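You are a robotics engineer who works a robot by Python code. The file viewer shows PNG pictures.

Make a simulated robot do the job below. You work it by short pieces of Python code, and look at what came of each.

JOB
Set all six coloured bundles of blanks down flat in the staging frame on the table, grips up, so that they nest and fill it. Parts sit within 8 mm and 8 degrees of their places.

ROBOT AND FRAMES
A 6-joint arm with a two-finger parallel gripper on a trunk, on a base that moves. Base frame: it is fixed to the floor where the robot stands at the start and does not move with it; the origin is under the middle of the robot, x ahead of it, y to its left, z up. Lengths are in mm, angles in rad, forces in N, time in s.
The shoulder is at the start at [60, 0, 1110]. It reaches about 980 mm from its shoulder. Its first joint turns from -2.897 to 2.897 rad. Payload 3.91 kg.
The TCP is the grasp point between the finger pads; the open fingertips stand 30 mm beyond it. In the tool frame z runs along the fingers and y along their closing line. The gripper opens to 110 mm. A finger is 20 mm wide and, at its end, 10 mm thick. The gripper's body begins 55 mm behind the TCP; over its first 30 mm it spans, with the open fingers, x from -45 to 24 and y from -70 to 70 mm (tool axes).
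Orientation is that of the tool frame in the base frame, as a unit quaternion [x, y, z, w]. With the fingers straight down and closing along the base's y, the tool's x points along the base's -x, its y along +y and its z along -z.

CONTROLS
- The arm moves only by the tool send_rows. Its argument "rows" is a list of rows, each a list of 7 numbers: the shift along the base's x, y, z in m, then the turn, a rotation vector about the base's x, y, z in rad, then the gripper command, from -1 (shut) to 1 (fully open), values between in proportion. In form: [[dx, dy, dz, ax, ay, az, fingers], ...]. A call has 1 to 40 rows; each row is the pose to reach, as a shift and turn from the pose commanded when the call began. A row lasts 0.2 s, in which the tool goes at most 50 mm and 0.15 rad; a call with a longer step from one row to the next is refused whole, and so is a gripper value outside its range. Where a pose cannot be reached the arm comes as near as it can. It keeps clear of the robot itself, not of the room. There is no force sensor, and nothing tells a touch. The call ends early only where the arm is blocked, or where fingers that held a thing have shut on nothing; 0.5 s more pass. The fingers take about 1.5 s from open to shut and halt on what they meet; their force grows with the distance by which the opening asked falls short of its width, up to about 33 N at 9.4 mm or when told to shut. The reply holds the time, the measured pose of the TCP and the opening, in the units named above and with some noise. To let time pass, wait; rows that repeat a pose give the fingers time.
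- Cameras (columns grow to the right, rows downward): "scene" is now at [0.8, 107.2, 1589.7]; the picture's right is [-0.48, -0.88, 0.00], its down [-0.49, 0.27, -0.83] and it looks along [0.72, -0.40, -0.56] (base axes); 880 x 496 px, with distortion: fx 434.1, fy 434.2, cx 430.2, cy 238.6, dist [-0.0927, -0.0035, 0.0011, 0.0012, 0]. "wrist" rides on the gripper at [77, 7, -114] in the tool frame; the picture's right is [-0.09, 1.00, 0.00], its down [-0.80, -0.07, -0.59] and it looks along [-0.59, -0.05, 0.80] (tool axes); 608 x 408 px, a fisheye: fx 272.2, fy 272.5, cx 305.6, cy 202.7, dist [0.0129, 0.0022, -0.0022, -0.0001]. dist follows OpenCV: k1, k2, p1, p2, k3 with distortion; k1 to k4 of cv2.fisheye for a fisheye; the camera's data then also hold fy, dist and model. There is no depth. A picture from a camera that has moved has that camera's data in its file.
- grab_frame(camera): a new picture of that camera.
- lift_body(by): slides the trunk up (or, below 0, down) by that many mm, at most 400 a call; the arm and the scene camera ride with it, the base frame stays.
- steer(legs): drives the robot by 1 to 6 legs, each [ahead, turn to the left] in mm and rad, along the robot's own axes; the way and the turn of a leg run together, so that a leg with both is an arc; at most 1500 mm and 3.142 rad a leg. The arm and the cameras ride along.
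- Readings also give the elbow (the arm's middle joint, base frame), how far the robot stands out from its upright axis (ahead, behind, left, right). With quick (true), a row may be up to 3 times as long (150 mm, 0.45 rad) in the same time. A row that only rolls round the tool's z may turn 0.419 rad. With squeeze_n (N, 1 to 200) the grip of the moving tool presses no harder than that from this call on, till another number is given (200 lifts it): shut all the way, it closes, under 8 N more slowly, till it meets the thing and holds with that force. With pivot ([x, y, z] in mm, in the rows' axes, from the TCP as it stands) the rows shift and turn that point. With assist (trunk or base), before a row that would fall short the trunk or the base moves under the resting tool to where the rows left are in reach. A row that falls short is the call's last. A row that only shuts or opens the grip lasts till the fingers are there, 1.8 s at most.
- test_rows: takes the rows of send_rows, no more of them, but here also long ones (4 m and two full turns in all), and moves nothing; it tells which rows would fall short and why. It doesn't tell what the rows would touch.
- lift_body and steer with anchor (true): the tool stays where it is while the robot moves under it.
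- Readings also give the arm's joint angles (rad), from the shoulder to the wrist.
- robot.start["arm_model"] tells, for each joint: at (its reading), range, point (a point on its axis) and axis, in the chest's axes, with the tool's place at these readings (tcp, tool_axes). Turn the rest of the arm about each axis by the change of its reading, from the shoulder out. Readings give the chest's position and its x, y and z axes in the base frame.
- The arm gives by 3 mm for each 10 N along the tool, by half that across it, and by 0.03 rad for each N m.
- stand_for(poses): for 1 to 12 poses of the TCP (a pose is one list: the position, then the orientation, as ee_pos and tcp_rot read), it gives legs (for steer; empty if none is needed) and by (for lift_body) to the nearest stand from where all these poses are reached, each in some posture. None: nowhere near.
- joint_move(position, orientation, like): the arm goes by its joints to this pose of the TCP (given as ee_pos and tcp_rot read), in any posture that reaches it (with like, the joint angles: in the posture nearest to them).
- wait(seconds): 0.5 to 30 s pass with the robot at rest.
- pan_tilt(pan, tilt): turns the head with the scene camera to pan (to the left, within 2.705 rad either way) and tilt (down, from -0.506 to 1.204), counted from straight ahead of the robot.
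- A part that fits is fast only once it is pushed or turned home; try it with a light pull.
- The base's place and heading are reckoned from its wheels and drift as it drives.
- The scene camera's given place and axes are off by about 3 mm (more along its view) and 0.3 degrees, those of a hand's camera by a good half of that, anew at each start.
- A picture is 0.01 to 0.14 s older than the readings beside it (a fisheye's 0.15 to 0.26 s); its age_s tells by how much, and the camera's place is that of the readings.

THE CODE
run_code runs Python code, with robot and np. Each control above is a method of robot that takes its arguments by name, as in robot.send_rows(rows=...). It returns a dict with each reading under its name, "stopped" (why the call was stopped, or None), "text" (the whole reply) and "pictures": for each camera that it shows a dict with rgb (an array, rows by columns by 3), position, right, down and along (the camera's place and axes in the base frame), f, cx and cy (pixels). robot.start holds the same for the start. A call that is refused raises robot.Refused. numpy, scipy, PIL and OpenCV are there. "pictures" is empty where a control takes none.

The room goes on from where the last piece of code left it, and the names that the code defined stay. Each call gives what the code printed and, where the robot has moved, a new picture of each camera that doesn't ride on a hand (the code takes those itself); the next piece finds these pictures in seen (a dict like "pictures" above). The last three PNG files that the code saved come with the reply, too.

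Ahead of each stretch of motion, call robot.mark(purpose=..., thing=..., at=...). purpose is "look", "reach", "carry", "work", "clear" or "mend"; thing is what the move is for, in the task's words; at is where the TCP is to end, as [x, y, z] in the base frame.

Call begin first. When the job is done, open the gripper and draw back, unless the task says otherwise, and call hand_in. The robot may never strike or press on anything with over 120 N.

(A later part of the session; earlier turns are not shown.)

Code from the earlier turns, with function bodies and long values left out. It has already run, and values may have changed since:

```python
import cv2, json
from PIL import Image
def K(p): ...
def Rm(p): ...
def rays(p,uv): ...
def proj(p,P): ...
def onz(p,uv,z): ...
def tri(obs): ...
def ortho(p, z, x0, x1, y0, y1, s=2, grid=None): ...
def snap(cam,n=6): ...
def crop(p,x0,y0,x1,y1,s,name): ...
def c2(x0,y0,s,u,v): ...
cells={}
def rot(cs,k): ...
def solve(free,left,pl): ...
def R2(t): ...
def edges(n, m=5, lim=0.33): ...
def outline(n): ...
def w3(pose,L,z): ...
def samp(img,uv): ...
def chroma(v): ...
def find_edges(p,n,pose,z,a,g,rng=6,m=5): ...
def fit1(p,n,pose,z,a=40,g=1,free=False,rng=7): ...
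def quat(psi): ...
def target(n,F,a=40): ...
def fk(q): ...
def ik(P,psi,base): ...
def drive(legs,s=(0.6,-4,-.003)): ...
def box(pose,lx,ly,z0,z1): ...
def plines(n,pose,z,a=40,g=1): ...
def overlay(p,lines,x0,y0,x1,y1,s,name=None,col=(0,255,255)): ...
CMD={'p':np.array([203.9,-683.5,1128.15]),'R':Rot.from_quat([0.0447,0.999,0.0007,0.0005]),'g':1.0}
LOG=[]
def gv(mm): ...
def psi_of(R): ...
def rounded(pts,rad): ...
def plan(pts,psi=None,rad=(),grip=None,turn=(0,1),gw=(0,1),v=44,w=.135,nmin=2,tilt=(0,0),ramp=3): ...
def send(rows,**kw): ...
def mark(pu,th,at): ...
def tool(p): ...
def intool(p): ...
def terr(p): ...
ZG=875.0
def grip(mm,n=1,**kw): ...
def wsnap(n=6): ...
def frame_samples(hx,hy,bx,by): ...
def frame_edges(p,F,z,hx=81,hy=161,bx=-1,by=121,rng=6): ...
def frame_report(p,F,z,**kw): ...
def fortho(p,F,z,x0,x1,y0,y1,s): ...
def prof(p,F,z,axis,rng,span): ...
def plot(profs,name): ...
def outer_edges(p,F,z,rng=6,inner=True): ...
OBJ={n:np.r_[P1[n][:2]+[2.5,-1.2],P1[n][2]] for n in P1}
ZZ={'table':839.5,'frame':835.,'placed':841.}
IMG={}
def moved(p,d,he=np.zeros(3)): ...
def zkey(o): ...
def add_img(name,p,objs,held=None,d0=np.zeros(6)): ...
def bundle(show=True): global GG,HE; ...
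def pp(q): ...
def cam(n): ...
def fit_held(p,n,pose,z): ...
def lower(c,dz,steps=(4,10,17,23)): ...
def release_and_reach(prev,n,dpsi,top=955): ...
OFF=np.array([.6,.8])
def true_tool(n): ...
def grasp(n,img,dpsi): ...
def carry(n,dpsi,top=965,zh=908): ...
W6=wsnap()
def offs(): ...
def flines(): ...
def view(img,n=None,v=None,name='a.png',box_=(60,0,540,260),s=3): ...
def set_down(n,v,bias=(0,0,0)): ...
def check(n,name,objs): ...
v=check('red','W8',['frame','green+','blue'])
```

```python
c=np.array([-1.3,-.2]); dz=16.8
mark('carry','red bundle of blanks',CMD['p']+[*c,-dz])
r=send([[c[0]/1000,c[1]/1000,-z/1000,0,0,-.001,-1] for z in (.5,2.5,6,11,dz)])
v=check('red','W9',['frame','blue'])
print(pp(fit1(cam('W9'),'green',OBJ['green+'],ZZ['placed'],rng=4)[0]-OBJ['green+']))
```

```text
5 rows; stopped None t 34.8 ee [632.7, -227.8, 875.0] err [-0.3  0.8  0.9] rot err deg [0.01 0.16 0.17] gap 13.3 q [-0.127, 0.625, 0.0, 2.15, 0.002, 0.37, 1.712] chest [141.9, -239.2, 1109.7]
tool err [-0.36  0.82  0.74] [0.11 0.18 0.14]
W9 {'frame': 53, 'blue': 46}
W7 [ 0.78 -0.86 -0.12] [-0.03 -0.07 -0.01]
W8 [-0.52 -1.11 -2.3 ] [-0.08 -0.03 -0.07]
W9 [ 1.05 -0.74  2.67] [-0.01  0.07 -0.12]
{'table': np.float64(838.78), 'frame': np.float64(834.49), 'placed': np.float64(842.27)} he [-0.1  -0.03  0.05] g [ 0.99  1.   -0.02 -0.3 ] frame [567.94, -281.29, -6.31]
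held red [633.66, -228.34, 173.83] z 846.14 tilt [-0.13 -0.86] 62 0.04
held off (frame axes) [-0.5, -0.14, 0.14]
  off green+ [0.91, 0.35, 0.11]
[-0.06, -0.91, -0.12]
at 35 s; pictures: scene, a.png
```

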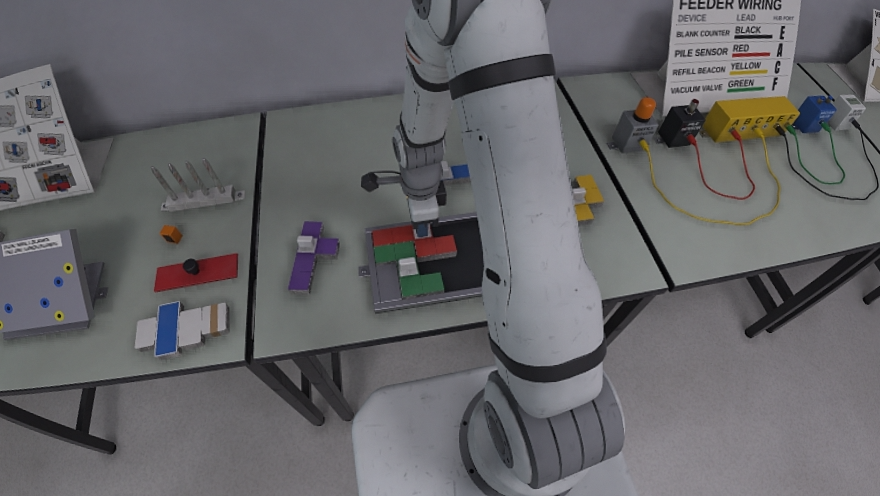

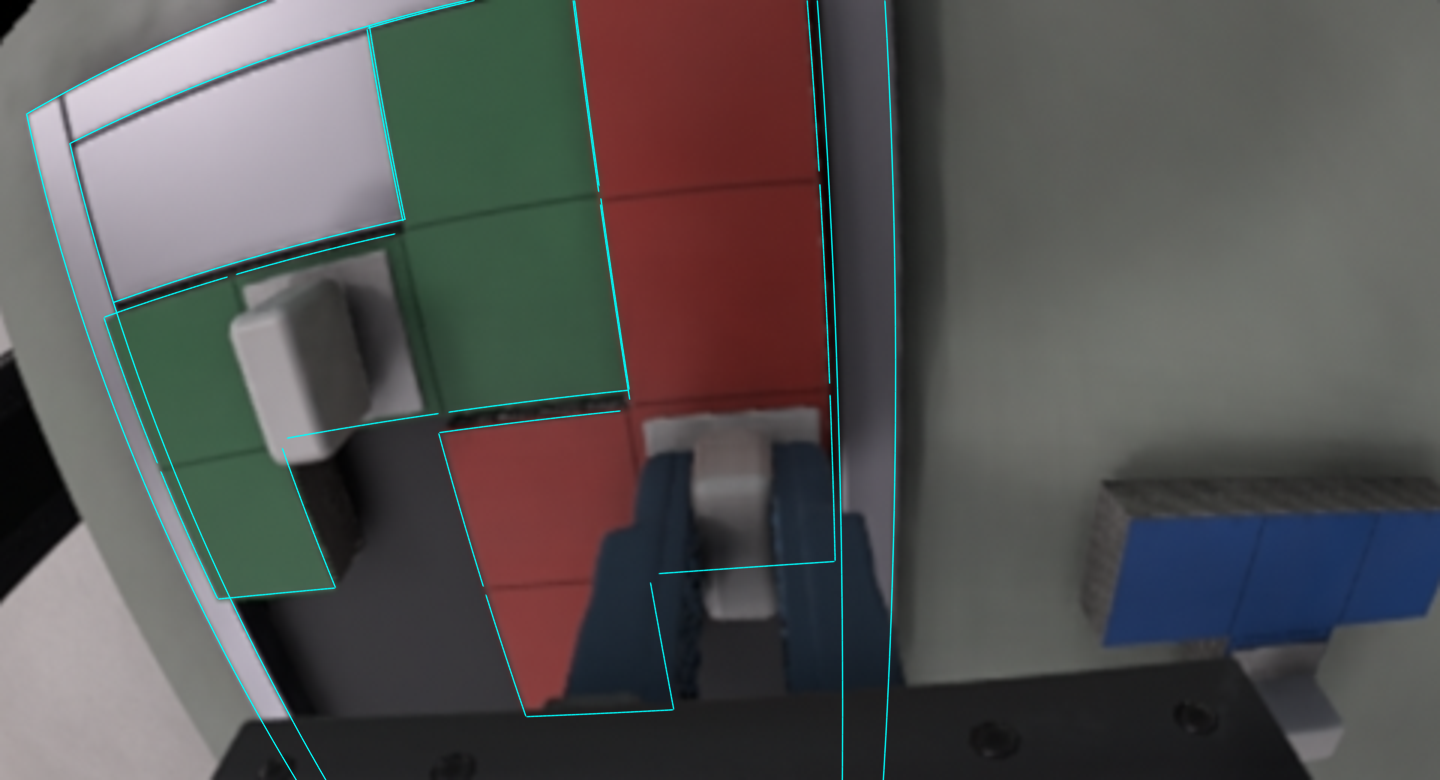

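```python
def occl(p,items,dil=3):
    m=np.zeros(p['rgb'].shape[:2],np.uint8)
    for pose,c,hx,hy,z0,z1 in items:
        L=[[c[0]+a*hx,c[1]+b*hy] for a in(-1,0,1) for b in(-1,0,1)]
        uv=proj(p,np.r_[w3(pose,L,z0),w3(pose,L,z1)])
        cv2.fillConvexPoly(m,cv2.convexHull(np.round(uv).astype(np.int32)),1)
    return cv2.dilate(m,np.ones((2*dil+1,2*dil+1),np.uint8))
def add_img2(name,p,objs,held=None):
    d0=IMG[name]['d']*0 if name in IMG else np.zeros(6)
    add_img(name,p,objs,d0=d0); items=[]
    if held:
        t,R=tool(p); v=fit_held(p,held,np.r_[t[:2],target(held,OBJ['frame'])[2]],t[2]-35)
        items+=[(v[:3],(-r*40,-c*40),19,19,v[3]-min(21,max(1,v[3]-ZZ['placed'])),v[3]) for r,c in cells[held]]
    for o in objs:
        if o!='frame': items.append((OBJ[o],(0,0),*((14,6.5) if o.startswith('blue') else (6.5,14)),ZZ[zkey(o)],ZZ[zkey(o)]+26))
    m=occl(p,items,2); E=IMG[name]['E']
    for o in list(E):
        uv=np.round(E[o][3]).astype(int); k=m[uv[:,1],uv[:,0]]==0
        if k.sum()<3: del E[o]
        else: E[o]=tuple(a[k] for a in E[o])
for nm,W in [('W6',W6),('W7',IMG['W7']['p']),('W8',IMG['W8']['p']),('W9',IMG['W9']['p'])]:
    add_img2(nm,W,['frame','green+','blue'],'red')
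bundle(2); offs()
for nm in ['W6','W7','W8','W9']:
    F=OBJ['frame']; t=target('red',F); v=fit_held(cam(nm),'red',t,tool(IMG[nm]['p'])[0][2]-35); d=v[:3]-t; print(pp(np.r_[d[:2]@R2(F[2]),d[2]]))
def showpts(nm,name='b.png'):
    im=np.array(Image.fromarray(IMG[nm]['p']['rgb'][:260]).resize((608*2,520)))
    for o,e in IMG[nm]['E'].items():
        for u in e[3]: cv2.circle(im,tuple(np.round((u+.5)*2-.5).astype(int).tolist()),1,(255,255,0),-1)
    Image.fromarray(im).save(name)
showpts('W9')
```

```text
W6 {'frame': 56, 'green+': 43, 'blue': 49}
held red [633.78, -229.36, 173.34] z 874.42 tilt [-0.14 -0.07] 64 0.03
W7 {'frame': 32, 'green+': 51, 'blue': 49}
held red [634.21, -226.6, 173.77] z 855.51 tilt [-0.02 -2.72] 63 0.03
W8 {'frame': 29, 'green+': 51, 'blue': 49}
held red [635.05, -226.93, 173.95] z 860.65 tilt [-0.18 -0.75] 63 0.02
W9 {'frame': 53, 'green+': 61, 'blue': 49}
held red [632.82, -227.84, 173.89] z 843.55 tilt [-0.2 -0.9] 62 0.04
    S0 red 45 0.11
    S0 purple 23 0.12
    S0 blue 25 0.13
    S0 orange 37 0.1
    S0 yellow 29 0.18
    S0 green 24 0.16
    S1 red 70 0.13
    S1 purple 77 0.11
    S1 blue 70 0.09
    S1 orange 70 0.09
    S1 yellow 77 0.1
    S1 green 66 0.18
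    S1 frame 12 0.22
    W1 green 55 0.09
    W1 yellow 76 0.06
    W2 yellow 61 0.06
    W3 frame 88 0.11
    W3 blue 49 0.08
    W3 red 19 0.12
    W4 frame 88 0.09
    W4 blue 36 0.11
    W4 red 23 0.15
    W5 red 52 0.09
    W5 purple 77 0.06
    W6 frame 56 0.1
    W6 green+ 42 0.14
    W6 blue 49 0.04
    W7 frame 32 0.07
    W7 green+ 42 0.13
    W7 blue 49 0.05
    W8 frame 29 0.09
    W8 green+ 42 0.12
    W8 blue 49 0.07
    W9 frame 53 0.1
    W9 green+ 41 0.09
    W9 blue 49 0.1
S0 [-4.36  1.27  0.34] [-0.05 -0.04  0.13]
S1 [-0.33  0.24 -0.52] [-0.02 -0.1   0.14]
W1 [ 0.52  1.63 -0.75] [-0.01  0.04  0.08]
W2 [ 0.19 -0.33  0.16] [-0.05 -0.02  0.06]
W3 [-1.35  0.78 -0.27] [-0.1  -0.01 -0.01]
W4 [-0.35  1.2  -1.3 ] [ 0.01 -0.01  0.01]
W5 [-0.18  0.83  2.  ] [ 0.04 -0.02  0.07]
W6 [ 0.19 -1.58 -0.15] [0.07 0.07 0.  ]
W7 [ 0.86 -0.94 -0.11] [-0.02 -0.06 -0.01]
W8 [-0.52 -1.14 -2.31] [-0.08 -0.03 -0.07]
W9 [ 0.71 -0.47  2.75] [-0.04  0.01 -0.11]
{'table': np.float64(838.75), 'frame': np.float64(834.51), 'placed': np.float64(842.31)} he [-0.1  -0.04  0.04] g [ 0.99  1.   -0.02 -0.3 ] frame [567.95, -281.28, -6.32]
  off green+ [1.0, 0.26, 0.16]
held red [633.94, -230.51, 173.39] z 874.09 tilt [ 0.01 -0.06] 64 0.03
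[0.0, -2.27, -0.28]
held red [635.38, -227.31, 173.84] z 855.43 tilt [-0.06 -2.87] 63 0.03
[1.08, 1.07, 0.16]
held red [634.66, -228.01, 173.93] z 858.31 tilt [-0.16 -0.81] 63 0.02
[0.44, 0.3, 0.25]
held red [633.52, -228.15, 173.84] z 846.25 tilt [-0.16 -0.94] 62 0.04
[-0.68, 0.03, 0.16]
at 35 s; pictures: b.png
```

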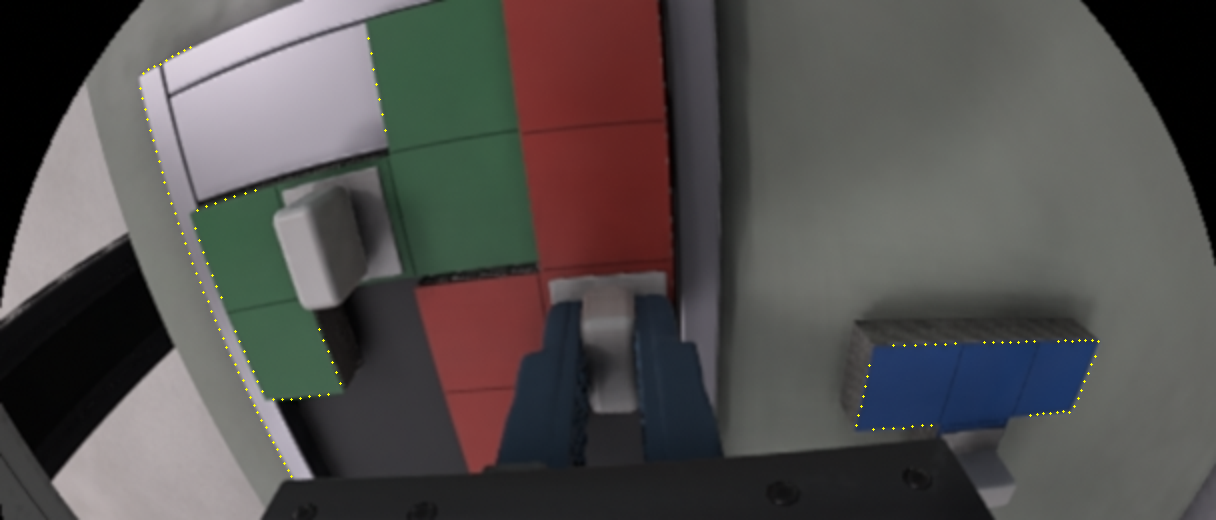

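```python
w=robot.grab_frame(camera='wrist'); print(w['taken'],w['pictures']['wrist']['age_s'],w['pictures']['wrist']['position'],IMG['W9']['p']['position'])
W=wsnap(); add_img2('W10',W,['frame','green+','blue'],'red'); bundle()
v=fit_held(cam('W10'),'red',t,844)
for c_,r_ in LOG: print(r_['time_s'],c_['p'].round(1),r_['ee_pos'],r_['chest position'],r_['trunk travel left (down, up)'],r_['chest axes'][2])
```

```text
0.164 [ 648.  -152.2  988.9] [ 648.  -152.2  988.9]
tool err [-0.36  0.82  0.74] [0.11 0.18 0.14]
W10 {'frame': 55, 'green+': 61, 'blue': 49}
held red [632.83, -227.83, 173.9] z 843.56 tilt [-0.2  -0.89] 62 0.04
W8 [-0.61 -1.11 -2.59] [-0.07 -0.02 -0.05]
W9 [ 0.62 -0.45  2.48] [-0.04  0.01 -0.09]
W10 [ 0.63 -0.49  2.49] [-0.03  0.01 -0.09]
{'table': np.float64(838.49), 'frame': np.float64(834.28), 'placed': np.float64(842.03)} he [-0.1  -0.04  0.04] g [ 1.    1.01 -0.   -0.3 ] frame [567.85, -281.24, -6.31]
held red [633.45, -228.12, 173.86] z 846.05 tilt [-0.14 -0.96] 62 0.04
13.1 [ 475.1 -590.6  922. ] [476.0, -589.4, 921.0] [141.4, -239.5, 1109.7] [-535.0, 75.0] [0.0, 0.0, 1.0]
14.9 [ 477.3 -592.   875. ] [477.8, -591.3, 875.2] [141.5, -239.6, 1109.7] [-535.0, 75.0] [0.0001, 0.0, 1.0]
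18.5 [ 560.6 -182.2  903. ] [560.7, -181.9, 902.6] [142.3, -239.1, 1108.5] [-535.0, 75.0] [0.0003, 0.0001, 1.0]
19.7 [ 558.9 -181.3  874.7] [559.0, -180.7, 878.6] [142.2, -240.3, 1110.6] [-535.0, 75.0] [-0.0003, -0.0002, 1.0]
20.5 [ 558.9 -181.3  874.7] [558.9, -180.7, 875.0] [142.6, -240.1, 1110.3] [-535.0, 75.0] [0.0001, 0.0, 1.0]
23.3 [790.  -29.7 912. ] [790.5, -28.7, 912.1] [141.3, -238.6, 1109.8] [-535.0, 75.0] [0.0003, 0.0001, 1.0]
25.0 [788.5 -28.6 873.9] [789.3, -28.5, 874.1] [141.2, -238.6, 1109.8] [-535.0, 75.0] [0.0002, 0.0001, 1.0]
31.1 [ 634.3 -230.2  908. ] [634.3, -230.1, 907.0] [141.4, -238.6, 1109.8] [-535.0, 75.0] [0.0004, 0.0001, 1.0]
32.6 [ 635.2 -227.8  875.4] [634.6, -227.5, 888.5] [139.1, -238.4, 1110.7] [-535.0, 75.0] [-0.002, 0.0, 1.0]
33.5 [ 634.3 -228.4  890.9] [634.3, -226.8, 892.2] [142.0, -239.1, 1109.5] [-535.0, 75.0] [0.0003, 0.0, 1.0]
34.8 [ 633.  -228.6  874.1] [632.7, -227.8, 875.0] [141.9, -239.2, 1109.7] [-535.0, 75.0] [0.0002, -0.0001, 1.0]
at 35 s; pictures: none, as the robot has not moved
```

```python
for nm in ['W10','W9','W8','W5']: IMG[nm]['stale']=True
del IMG['W10'],IMG['W9'],IMG['W8']
IMG['W5']['p']['position']=IMG['W5']['p']['position']+[0,0,2.5]; IMG['W5']['d'][2]-=2.5
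mark('clear','red bundle of blanks',CMD['p']); r=grip(36)
W=wsnap(); add_img2('W11',W,['frame','green+','blue'],'red'); bundle()
v=fit_held(cam('W11'),'red',t,842); F=OBJ['frame']; d=v[:3]-target('red',F); print(pp(np.r_[d[:2]@R2(F[2]),d[2]])); offs()
view('W11','red',v)
```

```text
1 rows; stopped None t 35.5 ee [632.5, -227.7, 874.7] err [-0.5  0.9  0.6] rot err deg [-0.   -0.    0.17] gap 35.9 q [-0.127, 0.625, 0.0, 2.15, 0.002, 0.368, 1.71] chest [141.6, -239.1, 1109.6]
tool err [-0.38  1.56  1.2 ] [0.14 0.15 0.17]
W11 {'frame': 29, 'green+': 63, 'blue': 49}
held red [635.5, -226.81, 173.78] z 844.04 tilt [ 1.15 -0.62] 63 0.06
W6 [ 0.12 -1.69  0.28] [ 0.05  0.06 -0.02]
W7 [ 0.8  -1.05  0.33] [-0.04 -0.07 -0.02]
W11 [ 0.5  -0.91 -0.18] [-0.06 -0.05 -0.06]
{'table': np.float64(839.18), 'frame': np.float64(834.91), 'placed': np.float64(843.17)} he [-0.11 -0.04  0.04] g [ 0.99  1.   -0.04 -0.29] frame [567.93, -281.42, -6.34]
held red [636.18, -227.64, 173.77] z 843.6 tilt [ 1.28 -0.62] 63 0.05
[1.89, 0.99, 0.1]
  off green+ [1.17, 0.57, 0.28]
at 36 s; pictures: scene, a.png
```

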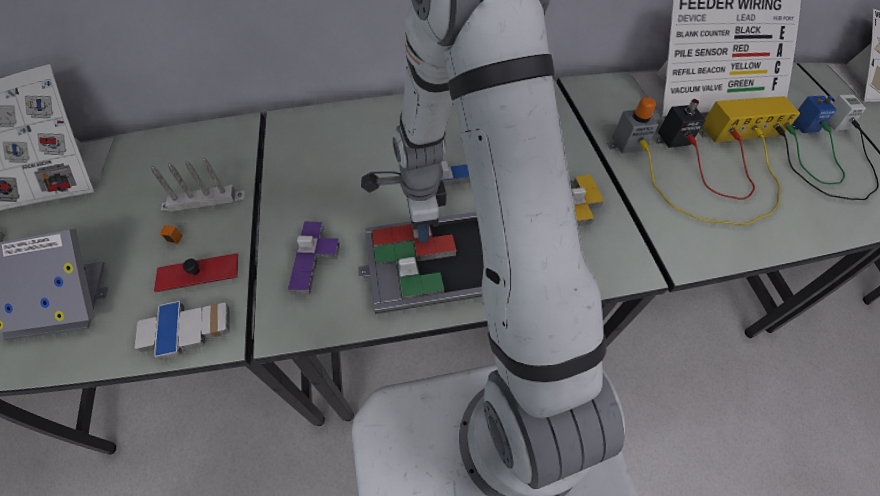

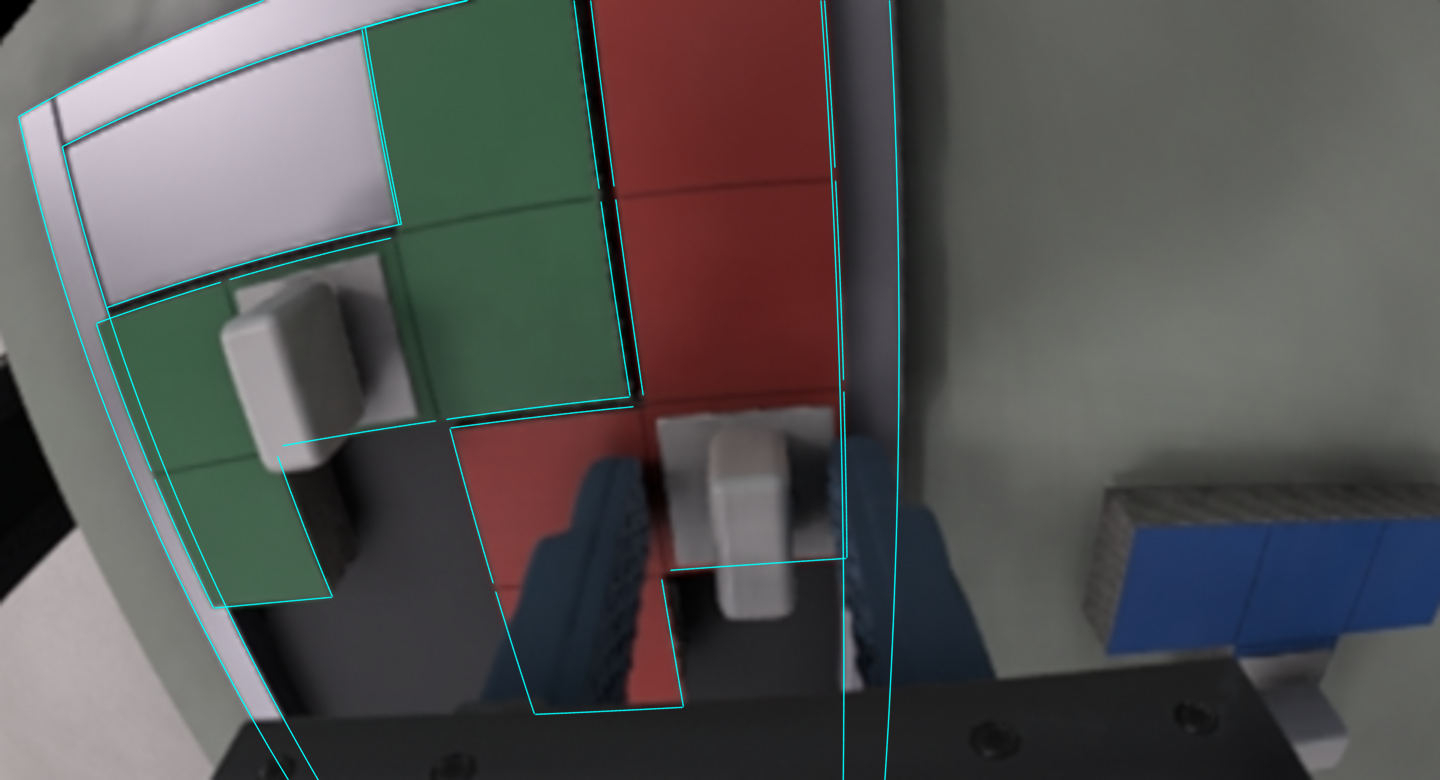

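```python
OBJ['red+']=v[:3].copy()
def reach(n,dpsi,top=955):
    p=CMD['p']; g=OBJ[n]
    mark('reach',n+' bundle of blanks',[*g[:2],ZG])
    L=np.linalg.norm(g[:2]-p[:2]); a=min(70,.45*L)
    rows=plan([np.r_[p[:2],top],np.r_[g[:2]-OFF,top],np.r_[g[:2]-OFF,912]],g[2]+dpsi,[(45,a),(a,38)],turn=(.12,.92),v=42)
    tr=robot.test_rows(rows=rows)['text']; assert tr.startswith('every'),tr
    return send(rows)
def wsnap(n=6,wait=True):
    if wait: robot.wait(seconds=.5)
    p=snap('wrist',n); print('tool err',*terr(p)); return p
r=reach('purple',-np.pi/2)
W=wsnap(); add_img2('W12',W,['purple']); bundle()
print(pp(OBJ['purple']),true_tool('W12'))
crop(W,60,0,540,280,3,'a.png')
S=snap('scene'); crop(S,340,190,580,320,6,'b.png')
```

```text
11 rows; stopped None t 38.2 ee [666.7, -1.3, 913.2] err [-0.1  0.9  1.2] rot err deg [-0.07  0.09  0.06] gap 36.6 q [-0.571, 0.677, 0.0, 1.847, -0.003, 0.62, 2.379] chest [141.8, -239.2, 1109.6]
tool err [0.44 1.29 0.74] [-0.08 -0.1  -0.  ]
W12 {'purple': 70}
W7 [ 0.74 -0.92  0.34] [-0.03 -0.07 -0.02]
W11 [ 0.45 -0.78 -0.17] [-0.05 -0.05 -0.06]
W12 [ 0.17 -0.84 -0.06] [-0.03  0.01  0.03]
{'table': np.float64(839.19), 'frame': np.float64(834.92), 'placed': np.float64(843.19)} he [-0.11 -0.05  0.06] g [ 0.99  1.   -0.04 -0.3 ] frame [567.91, -281.31, -6.32]
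[667.37, -1.26, -18.53] (array([0.60938729, 0.3785197 , 0.7168325 ]), array([-0.00185025, -0.00160553,  0.00039345]))
at 39 s; pictures: scene, a.png, b.png
```

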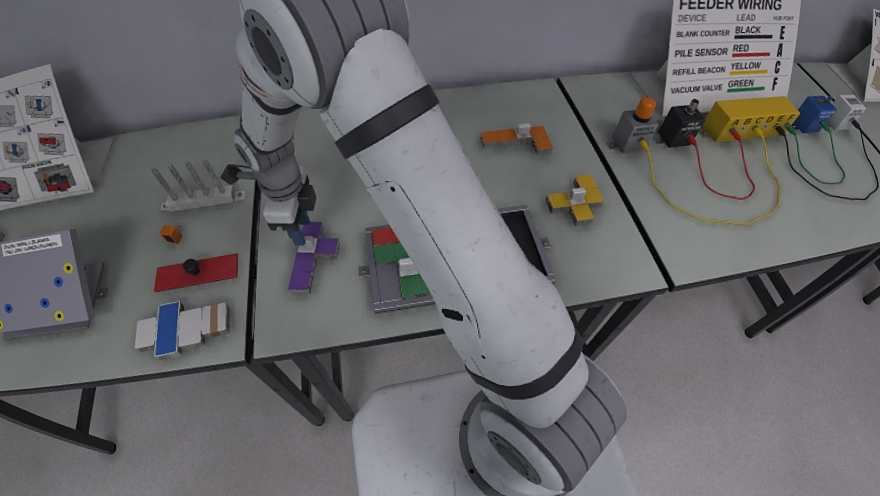

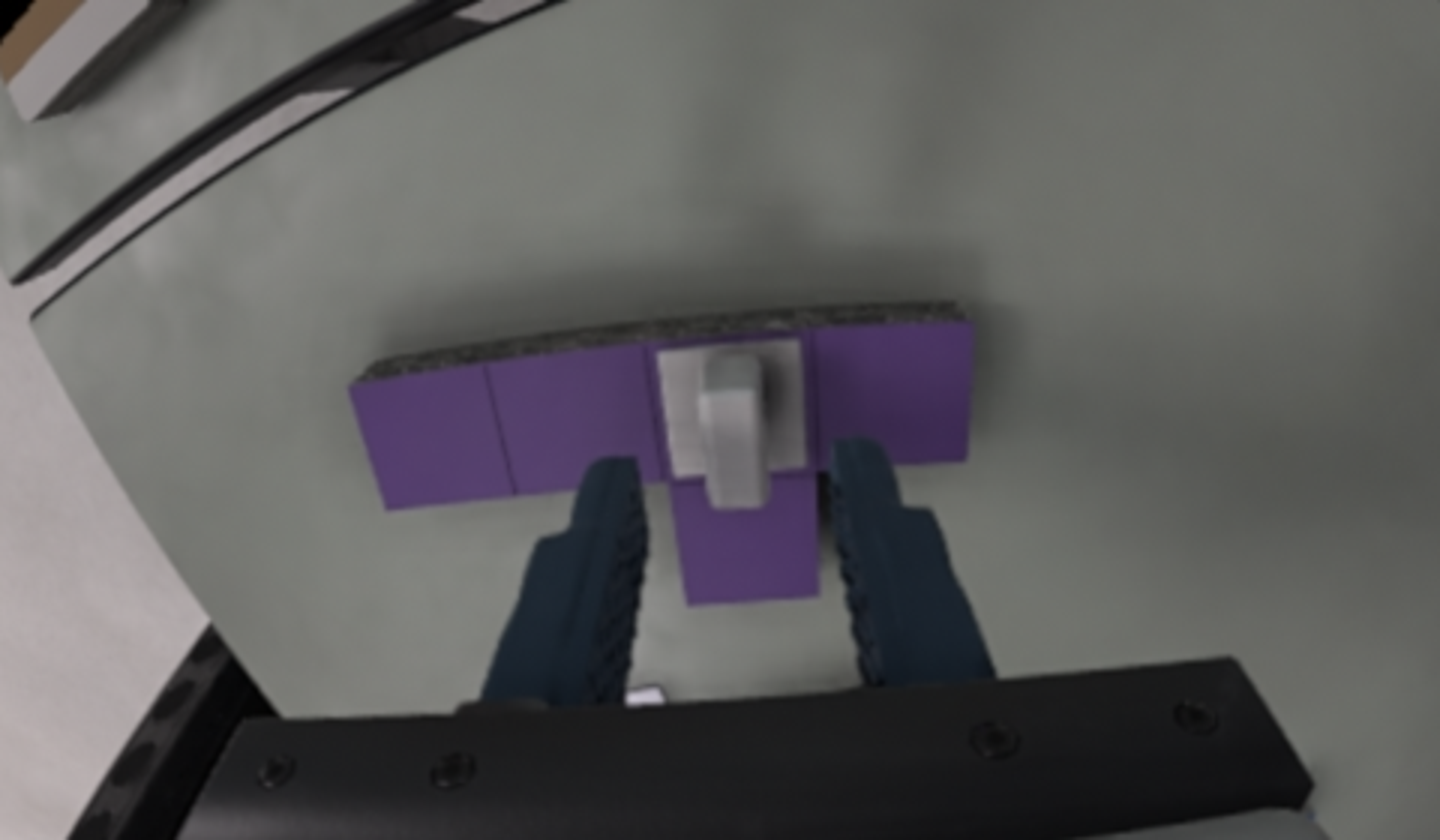

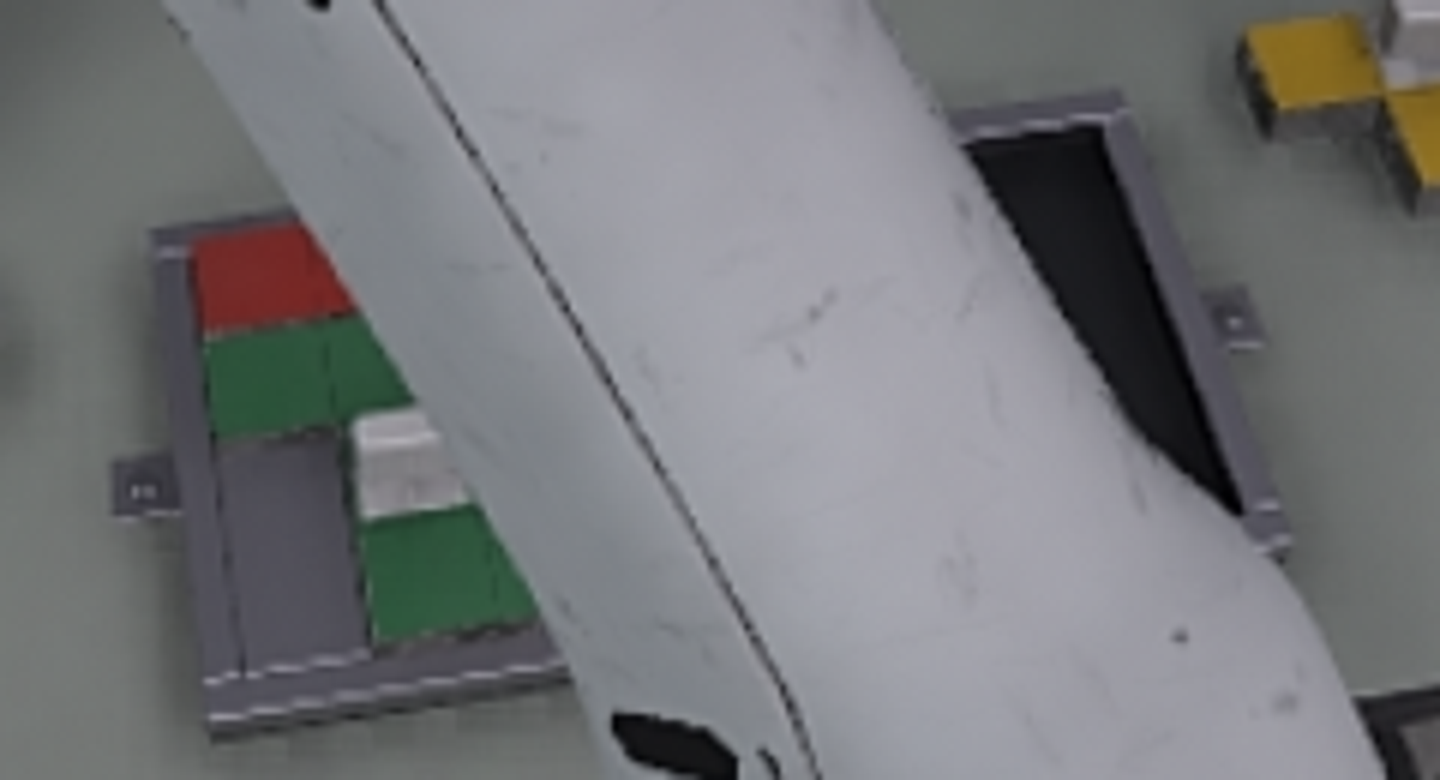

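```python
def carry(n,dpsi,top=965,zh=908,bias=(0,0)):
    t=target(n,OBJ['frame']); p=CMD['p']; e=t[:2]-OFF+R2(OBJ['frame'][2])@np.array(bias)
    mark('carry',n+' bundle of blanks',[*e,878])
    L=np.linalg.norm(e-p[:2]); tot=L+(top-p[2])+(top-zh)-40
    rows=plan([np.r_[p[:2],top],np.r_[e,top],np.r_[e,zh]],OBJ['frame'][2]+dpsi,[(50,min(90,L*.45)),(min(90,L*.45),35)],turn=(45/tot,1-40/tot),v=40)
    tr=robot.test_rows(rows=rows)['text']; assert tr.startswith('every'),tr
    return send(rows)
def check(n,name,objs):
    W=wsnap(); add_img2(name,W,objs,n); bundle()
    F=OBJ['frame']; t=target(n,F); v=fit_held(cam(name),n,t,tool(W)[0][2]-35); d=v[:3]-t
    print('held off (frame axes)',pp(np.r_[d[:2]@R2(F[2]),d[2]])); offs(); view(name,n,v); showpts(name); return v
grasp('purple','W12',-np.pi/2)
r=carry('purple',np.pi/2,zh=900)
v=check('purple','W13',['frame','yellow','blue'])
```

```text
5 rows; stopped None t 40.4 ee [666.8, -0.8, 874.7] err [ 0.   0.8 -0.1] rot err deg [-0.23  0.12  0.07] gap 13.4 q [-0.571, 0.75, 0.0, 1.843, -0.003, 0.552, 2.379] chest [141.9, -239.1, 1109.6]
Traceback (most recent call last):
  File "code28", line 14, in <module>
    r=carry('purple',np.pi/2,zh=900)
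  File "code28", line 7, in carry
    tr=robot.test_rows(rows=rows)['text']; assert tr.startswith('every'),tr
                                                  ~~~~~~~~~~~~~^^^^^^^^^
AssertionError: would fall short: row 27, 28, 29, 30 (row 27: joint 6 at its end (1 is at the shoulder); short by 3.0 mm and 1.396 rad; another posture of the arm reaches the last pose; with assist the robot looks for a place from which the rows are in reach)
at 40 s; pictures: scene
```

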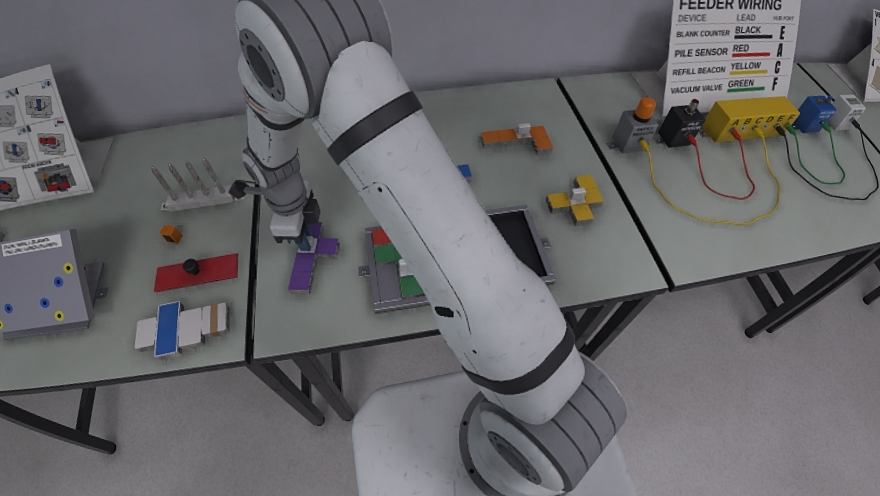

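```python
plan0=plan
def plan(*a,**k):
    rows=plan0(*a,**k)
    for i in range(1,len(rows)):
        rv=np.array(rows[i][3:6])
        if np.linalg.norm(rv-rows[i-1][3:6])>3: rows[i][3:6]=[float(x) for x in rv*(1-2*np.pi/np.linalg.norm(rv))]
    return rows
r=carry('purple',np.pi/2,zh=900)
v=check('purple','W13',['frame','yellow','blue'])
```

```text
30 rows; stopped None t 46.9 ee [532.2, -417.9, 900.8] err [0.2 1.2 0.8] rot err deg [ 0.08 -0.09 -0.01] gap 13.3 q [0.396, 0.489, 0.0, 2.335, 0.003, 0.316, -1.95] chest [141.8, -239.2, 1109.6]
tool err [-0.79  0.78  1.23] [-0.02 -0.19 -0.02]
W13 {'frame': 34, 'yellow': 20, 'blue': 28}
held purple [531.05, -418.1, 173.62] z 865.8 tilt [ 0.02 -0.19] 75 0.06
W11 [ 0.41 -0.84 -0.  ] [-0.04 -0.05 -0.05]
W12 [ 0.19 -0.76  0.05] [-0.03  0.01  0.  ]
W13 [ 0.34  0.25 -1.31] [-0.   -0.09 -0.  ]
{'table': np.float64(839.33), 'frame': np.float64(835.07), 'placed': np.float64(843.37)} he [-0.11 -0.05  0.08] g [ 1.    0.99 -0.05 -0.34] frame [567.96, -281.35, -6.27]
held purple [531.46, -418.13, 173.71] z 864.39 tilt [-0.08 -0.26] 75 0.07
held off (frame axes) [-1.34, 0.06, -0.02]
  off green+ [1.19, 0.57, 0.27]
  off red+ [1.95, 0.84, 0.03]
at 47 s; pictures: scene, a.png, b.png
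```

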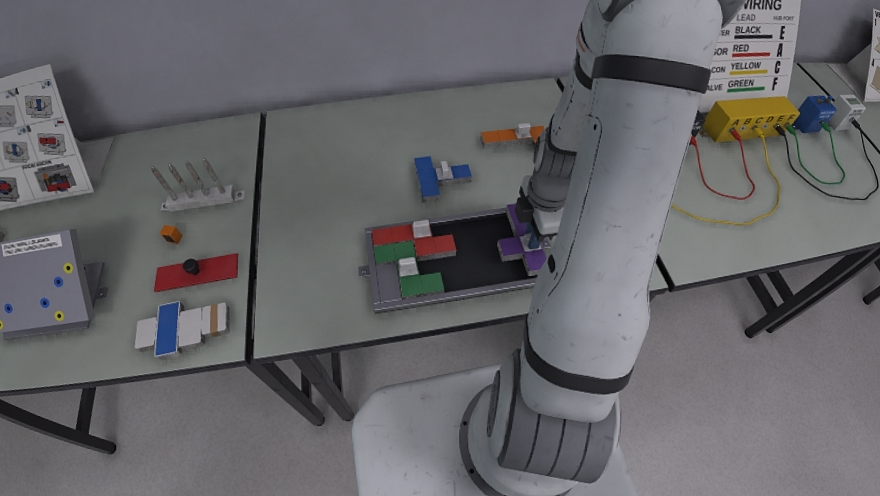

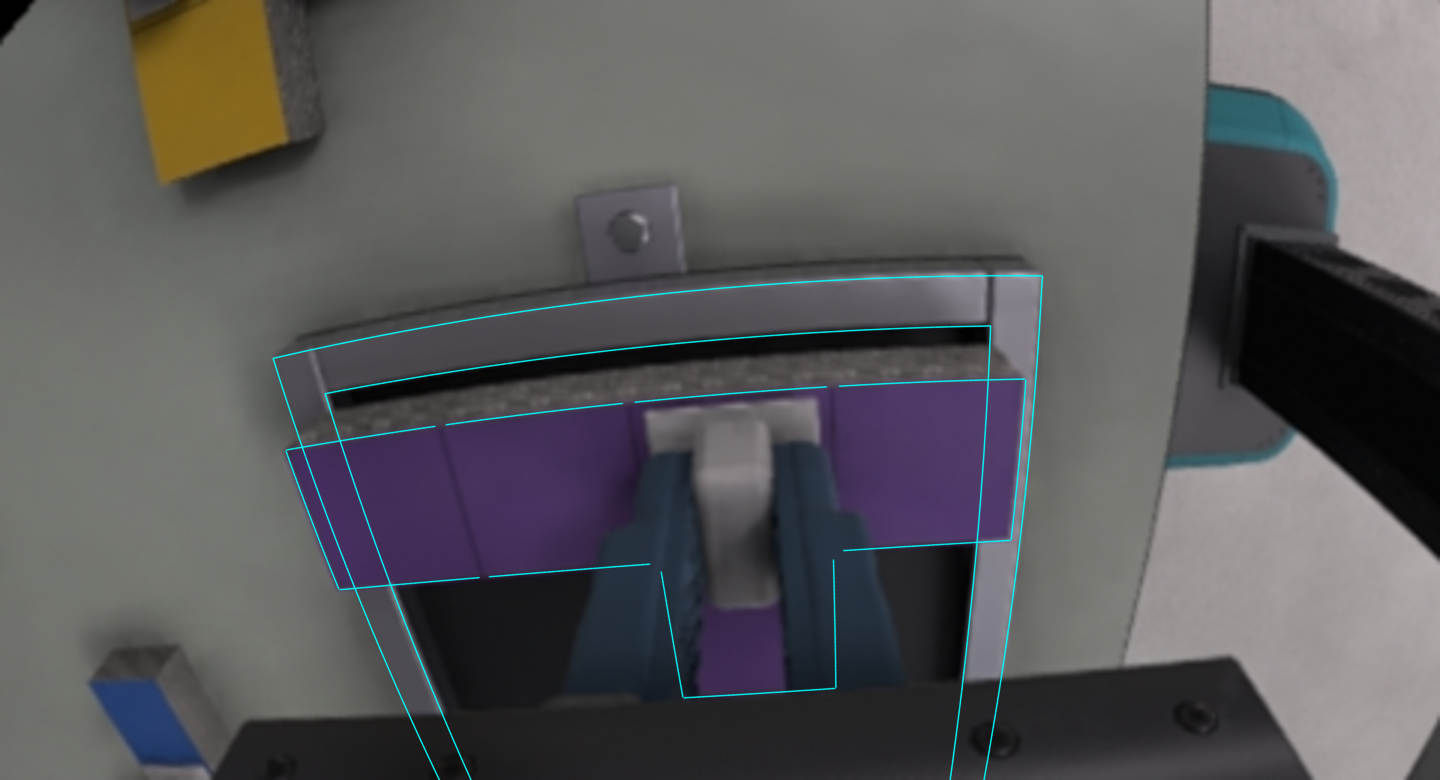

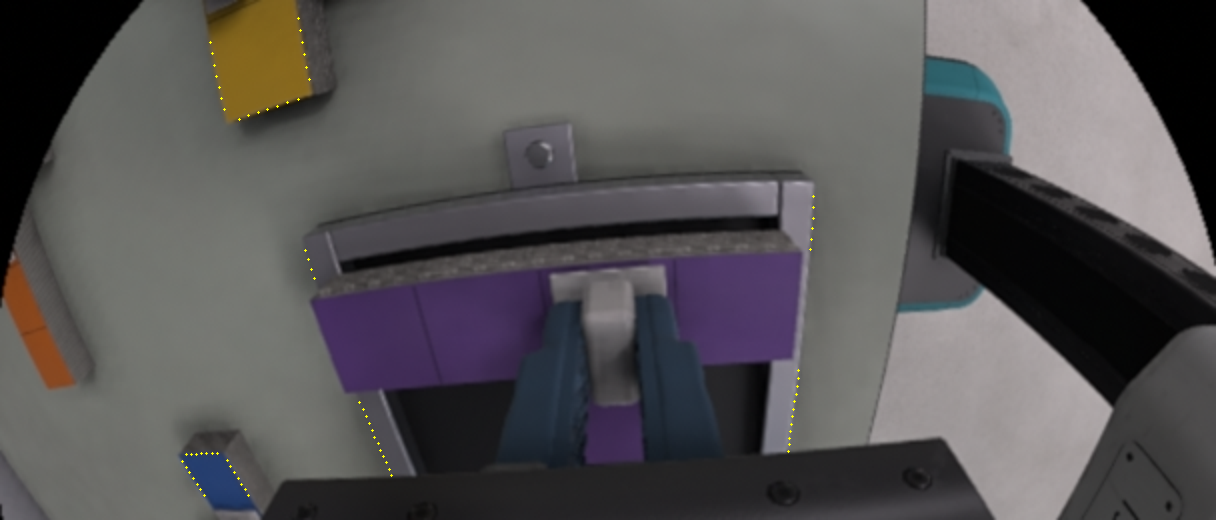

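```python
def set_down(n,v,bias=(0,0,0),steps=(1.5,4,7,10,14,19),press=2.2):
    F=OBJ['frame']; c=target(n,F)-v[:3]+np.r_[R2(F[2])@np.array(bias[:2]),np.radians(bias[2])]
    dz=v[3]-ZZ['placed']+press
    mark('carry',n+' bundle of blanks',CMD['p']+[c[0],c[1],-dz])
    return lower(c,dz,steps=[s_ for s_ in steps if s_<dz-2])
r=set_down('purple',v,(-.35,-.3,0))
if abs(r['ee_pos'][2]-CMD['p'][2])<5.5:
    mark('clear','purple bundle of blanks',CMD['p']); grip(36)
    W=wsnap(wait=False); add_img2('W14',W,['frame','yellow','blue'],'purple'); bundle()
    F=OBJ['frame']; t=target('purple',F); v=fit_held(cam('W14'),'purple',t,843); d=v[:3]-t
    print('off',pp(np.r_[d[:2]@R2(F[2]),d[2]])); view('W14','purple',v)
else: v=check('purple','W14',['frame','yellow','blue'])
```

```text
7 rows; stopped None t 49.1 ee [533.7, -419.5, 877.6] err [0.7 0.  0.8] rot err deg [ 0.08 -0.09 -0.02] gap 13.3 q [0.398, 0.553, 0.0, 2.325, 0.005, 0.264, -1.951] chest [141.6, -239.1, 1109.8]
1 rows; stopped None t 49.9 ee [533.2, -420.2, 877.1] err [ 0.2 -0.7  0.3] rot err deg [ 0.08 -0.09 -0.02] gap 36.2 q [0.398, 0.555, 0.0, 2.325, 0.005, 0.26, -1.951] chest [141.8, -239.2, 1109.6]
tool err [1.05 1.41 2.11] [-0.02 -0.06 -0.14]
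W14 {'frame': 39, 'yellow': 20, 'blue': 14}
held purple [533.89, -417.95, 173.55] z 844.7 tilt [ 0.18 -0.05] 85 0.07
W12 [ 0.26 -0.61  0.21] [-0.02  0.    0.  ]
W13 [ 0.51  0.33 -1.1 ] [-0.   -0.07 -0.  ]
W14 [-0.76 -0.95 -1.91] [ 0.03 -0.1  -0.02]
{'table': np.float64(839.5), 'frame': np.float64(835.3), 'placed': np.float64(843.56)} he [-0.1  -0.05  0.09] g [ 0.99  0.99 -0.05 -0.34] frame [568.03, -281.26, -6.25]
held purple [533.26, -419.05, 173.64] z 842.74 tilt [ 0.11 -0.12] 85 0.07
off [0.45, -0.76, -0.1]
at 50 s; pictures: scene, a.png
```

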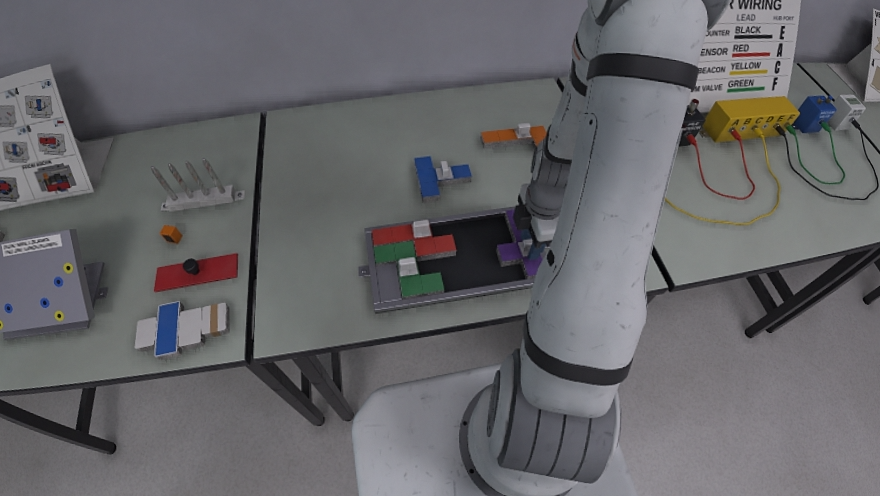

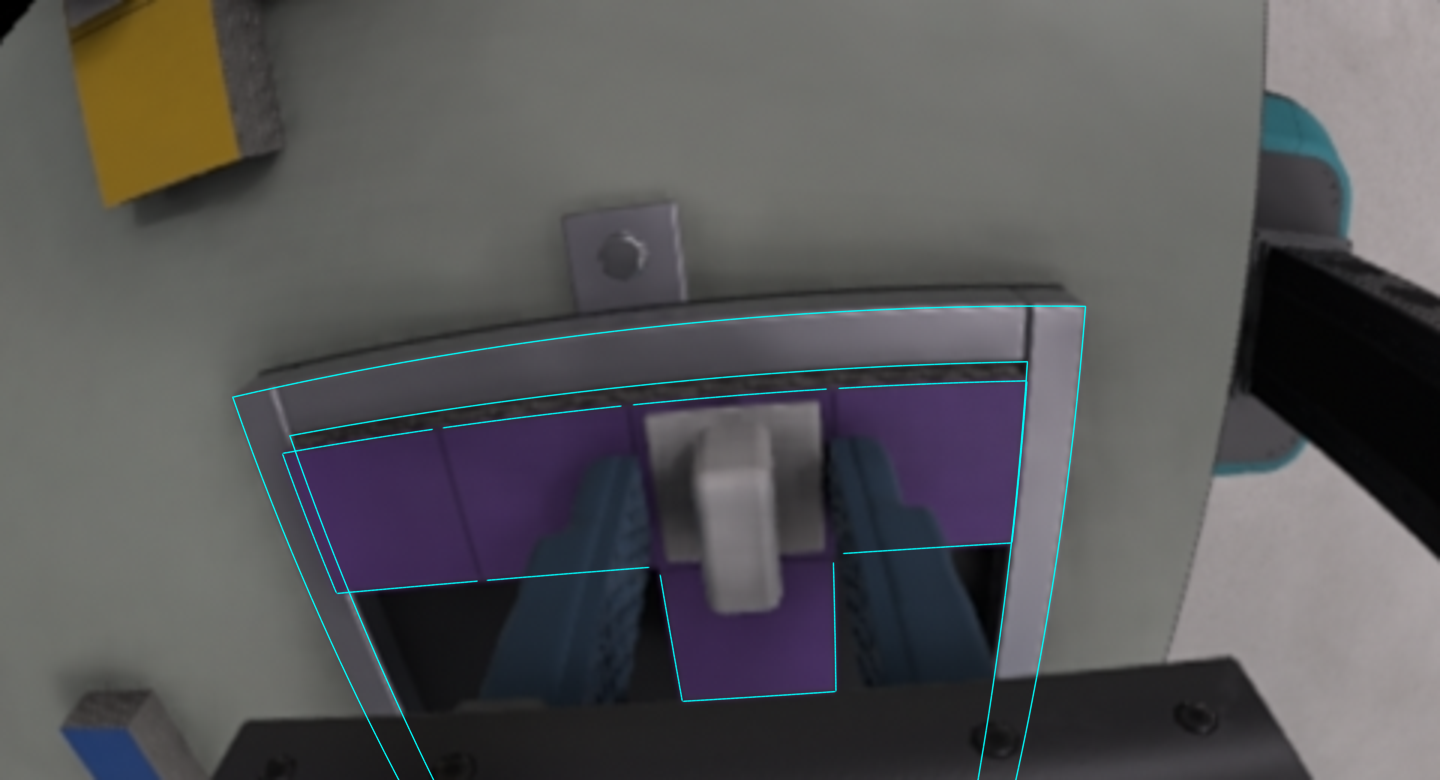

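```python
OBJ['purple+']=v[:3].copy(); add_img2('W14',W,['frame','yellow','blue','purple+'])
r=reach('yellow',np.pi/2)
W=wsnap(wait=False); W['position']=W['position']+[0,0,1]; add_img2('W15',W,['yellow']); bundle()
print(pp(OBJ['yellow']),true_tool('W15'))
crop(W,60,0,540,280,3,'a.png')
S=snap('scene'); crop(S,340,190,580,320,6,'b.png')
```

```text
W14 {'frame': 38, 'yellow': 20, 'blue': 18, 'purple+': 67}
10 rows; stopped None t 52.5 ee [625.3, -571.9, 912.6] err [-0.1  1.1  0.6] rot err deg [ 0.08 -0.09 -0.08] gap 36.2 q [0.569, 0.695, 0.0, 1.806, 0.002, 0.641, -2.114] chest [141.8, -239.2, 1109.6]
tool err [0.02 0.02 0.7 ] [ 0.14 -0.04 -0.11]
W15 {'yellow': 74}
W13 [ 0.44  0.2  -1.03] [-0.02 -0.08 -0.02]
W14 [-0.68 -1.17 -1.8 ] [ 0.03 -0.07 -0.02]
W15 [ 0.52  1.31 -0.79] [-0.   -0.01  0.29]
{'table': np.float64(839.58), 'frame': np.float64(835.31), 'placed': np.float64(843.0)} he [-0.08 -0.07  0.08] g [ 0.98  0.98 -0.08 -0.36] frame [568.06, -281.39, -6.28]
[625.81, -572.39, -6.83] (array([0.18517491, 1.40894929, 0.90679133]), array([ 0.0024603 , -0.0008728 ,  0.00321742]))
at 52 s; pictures: scene, a.png, b.png
```

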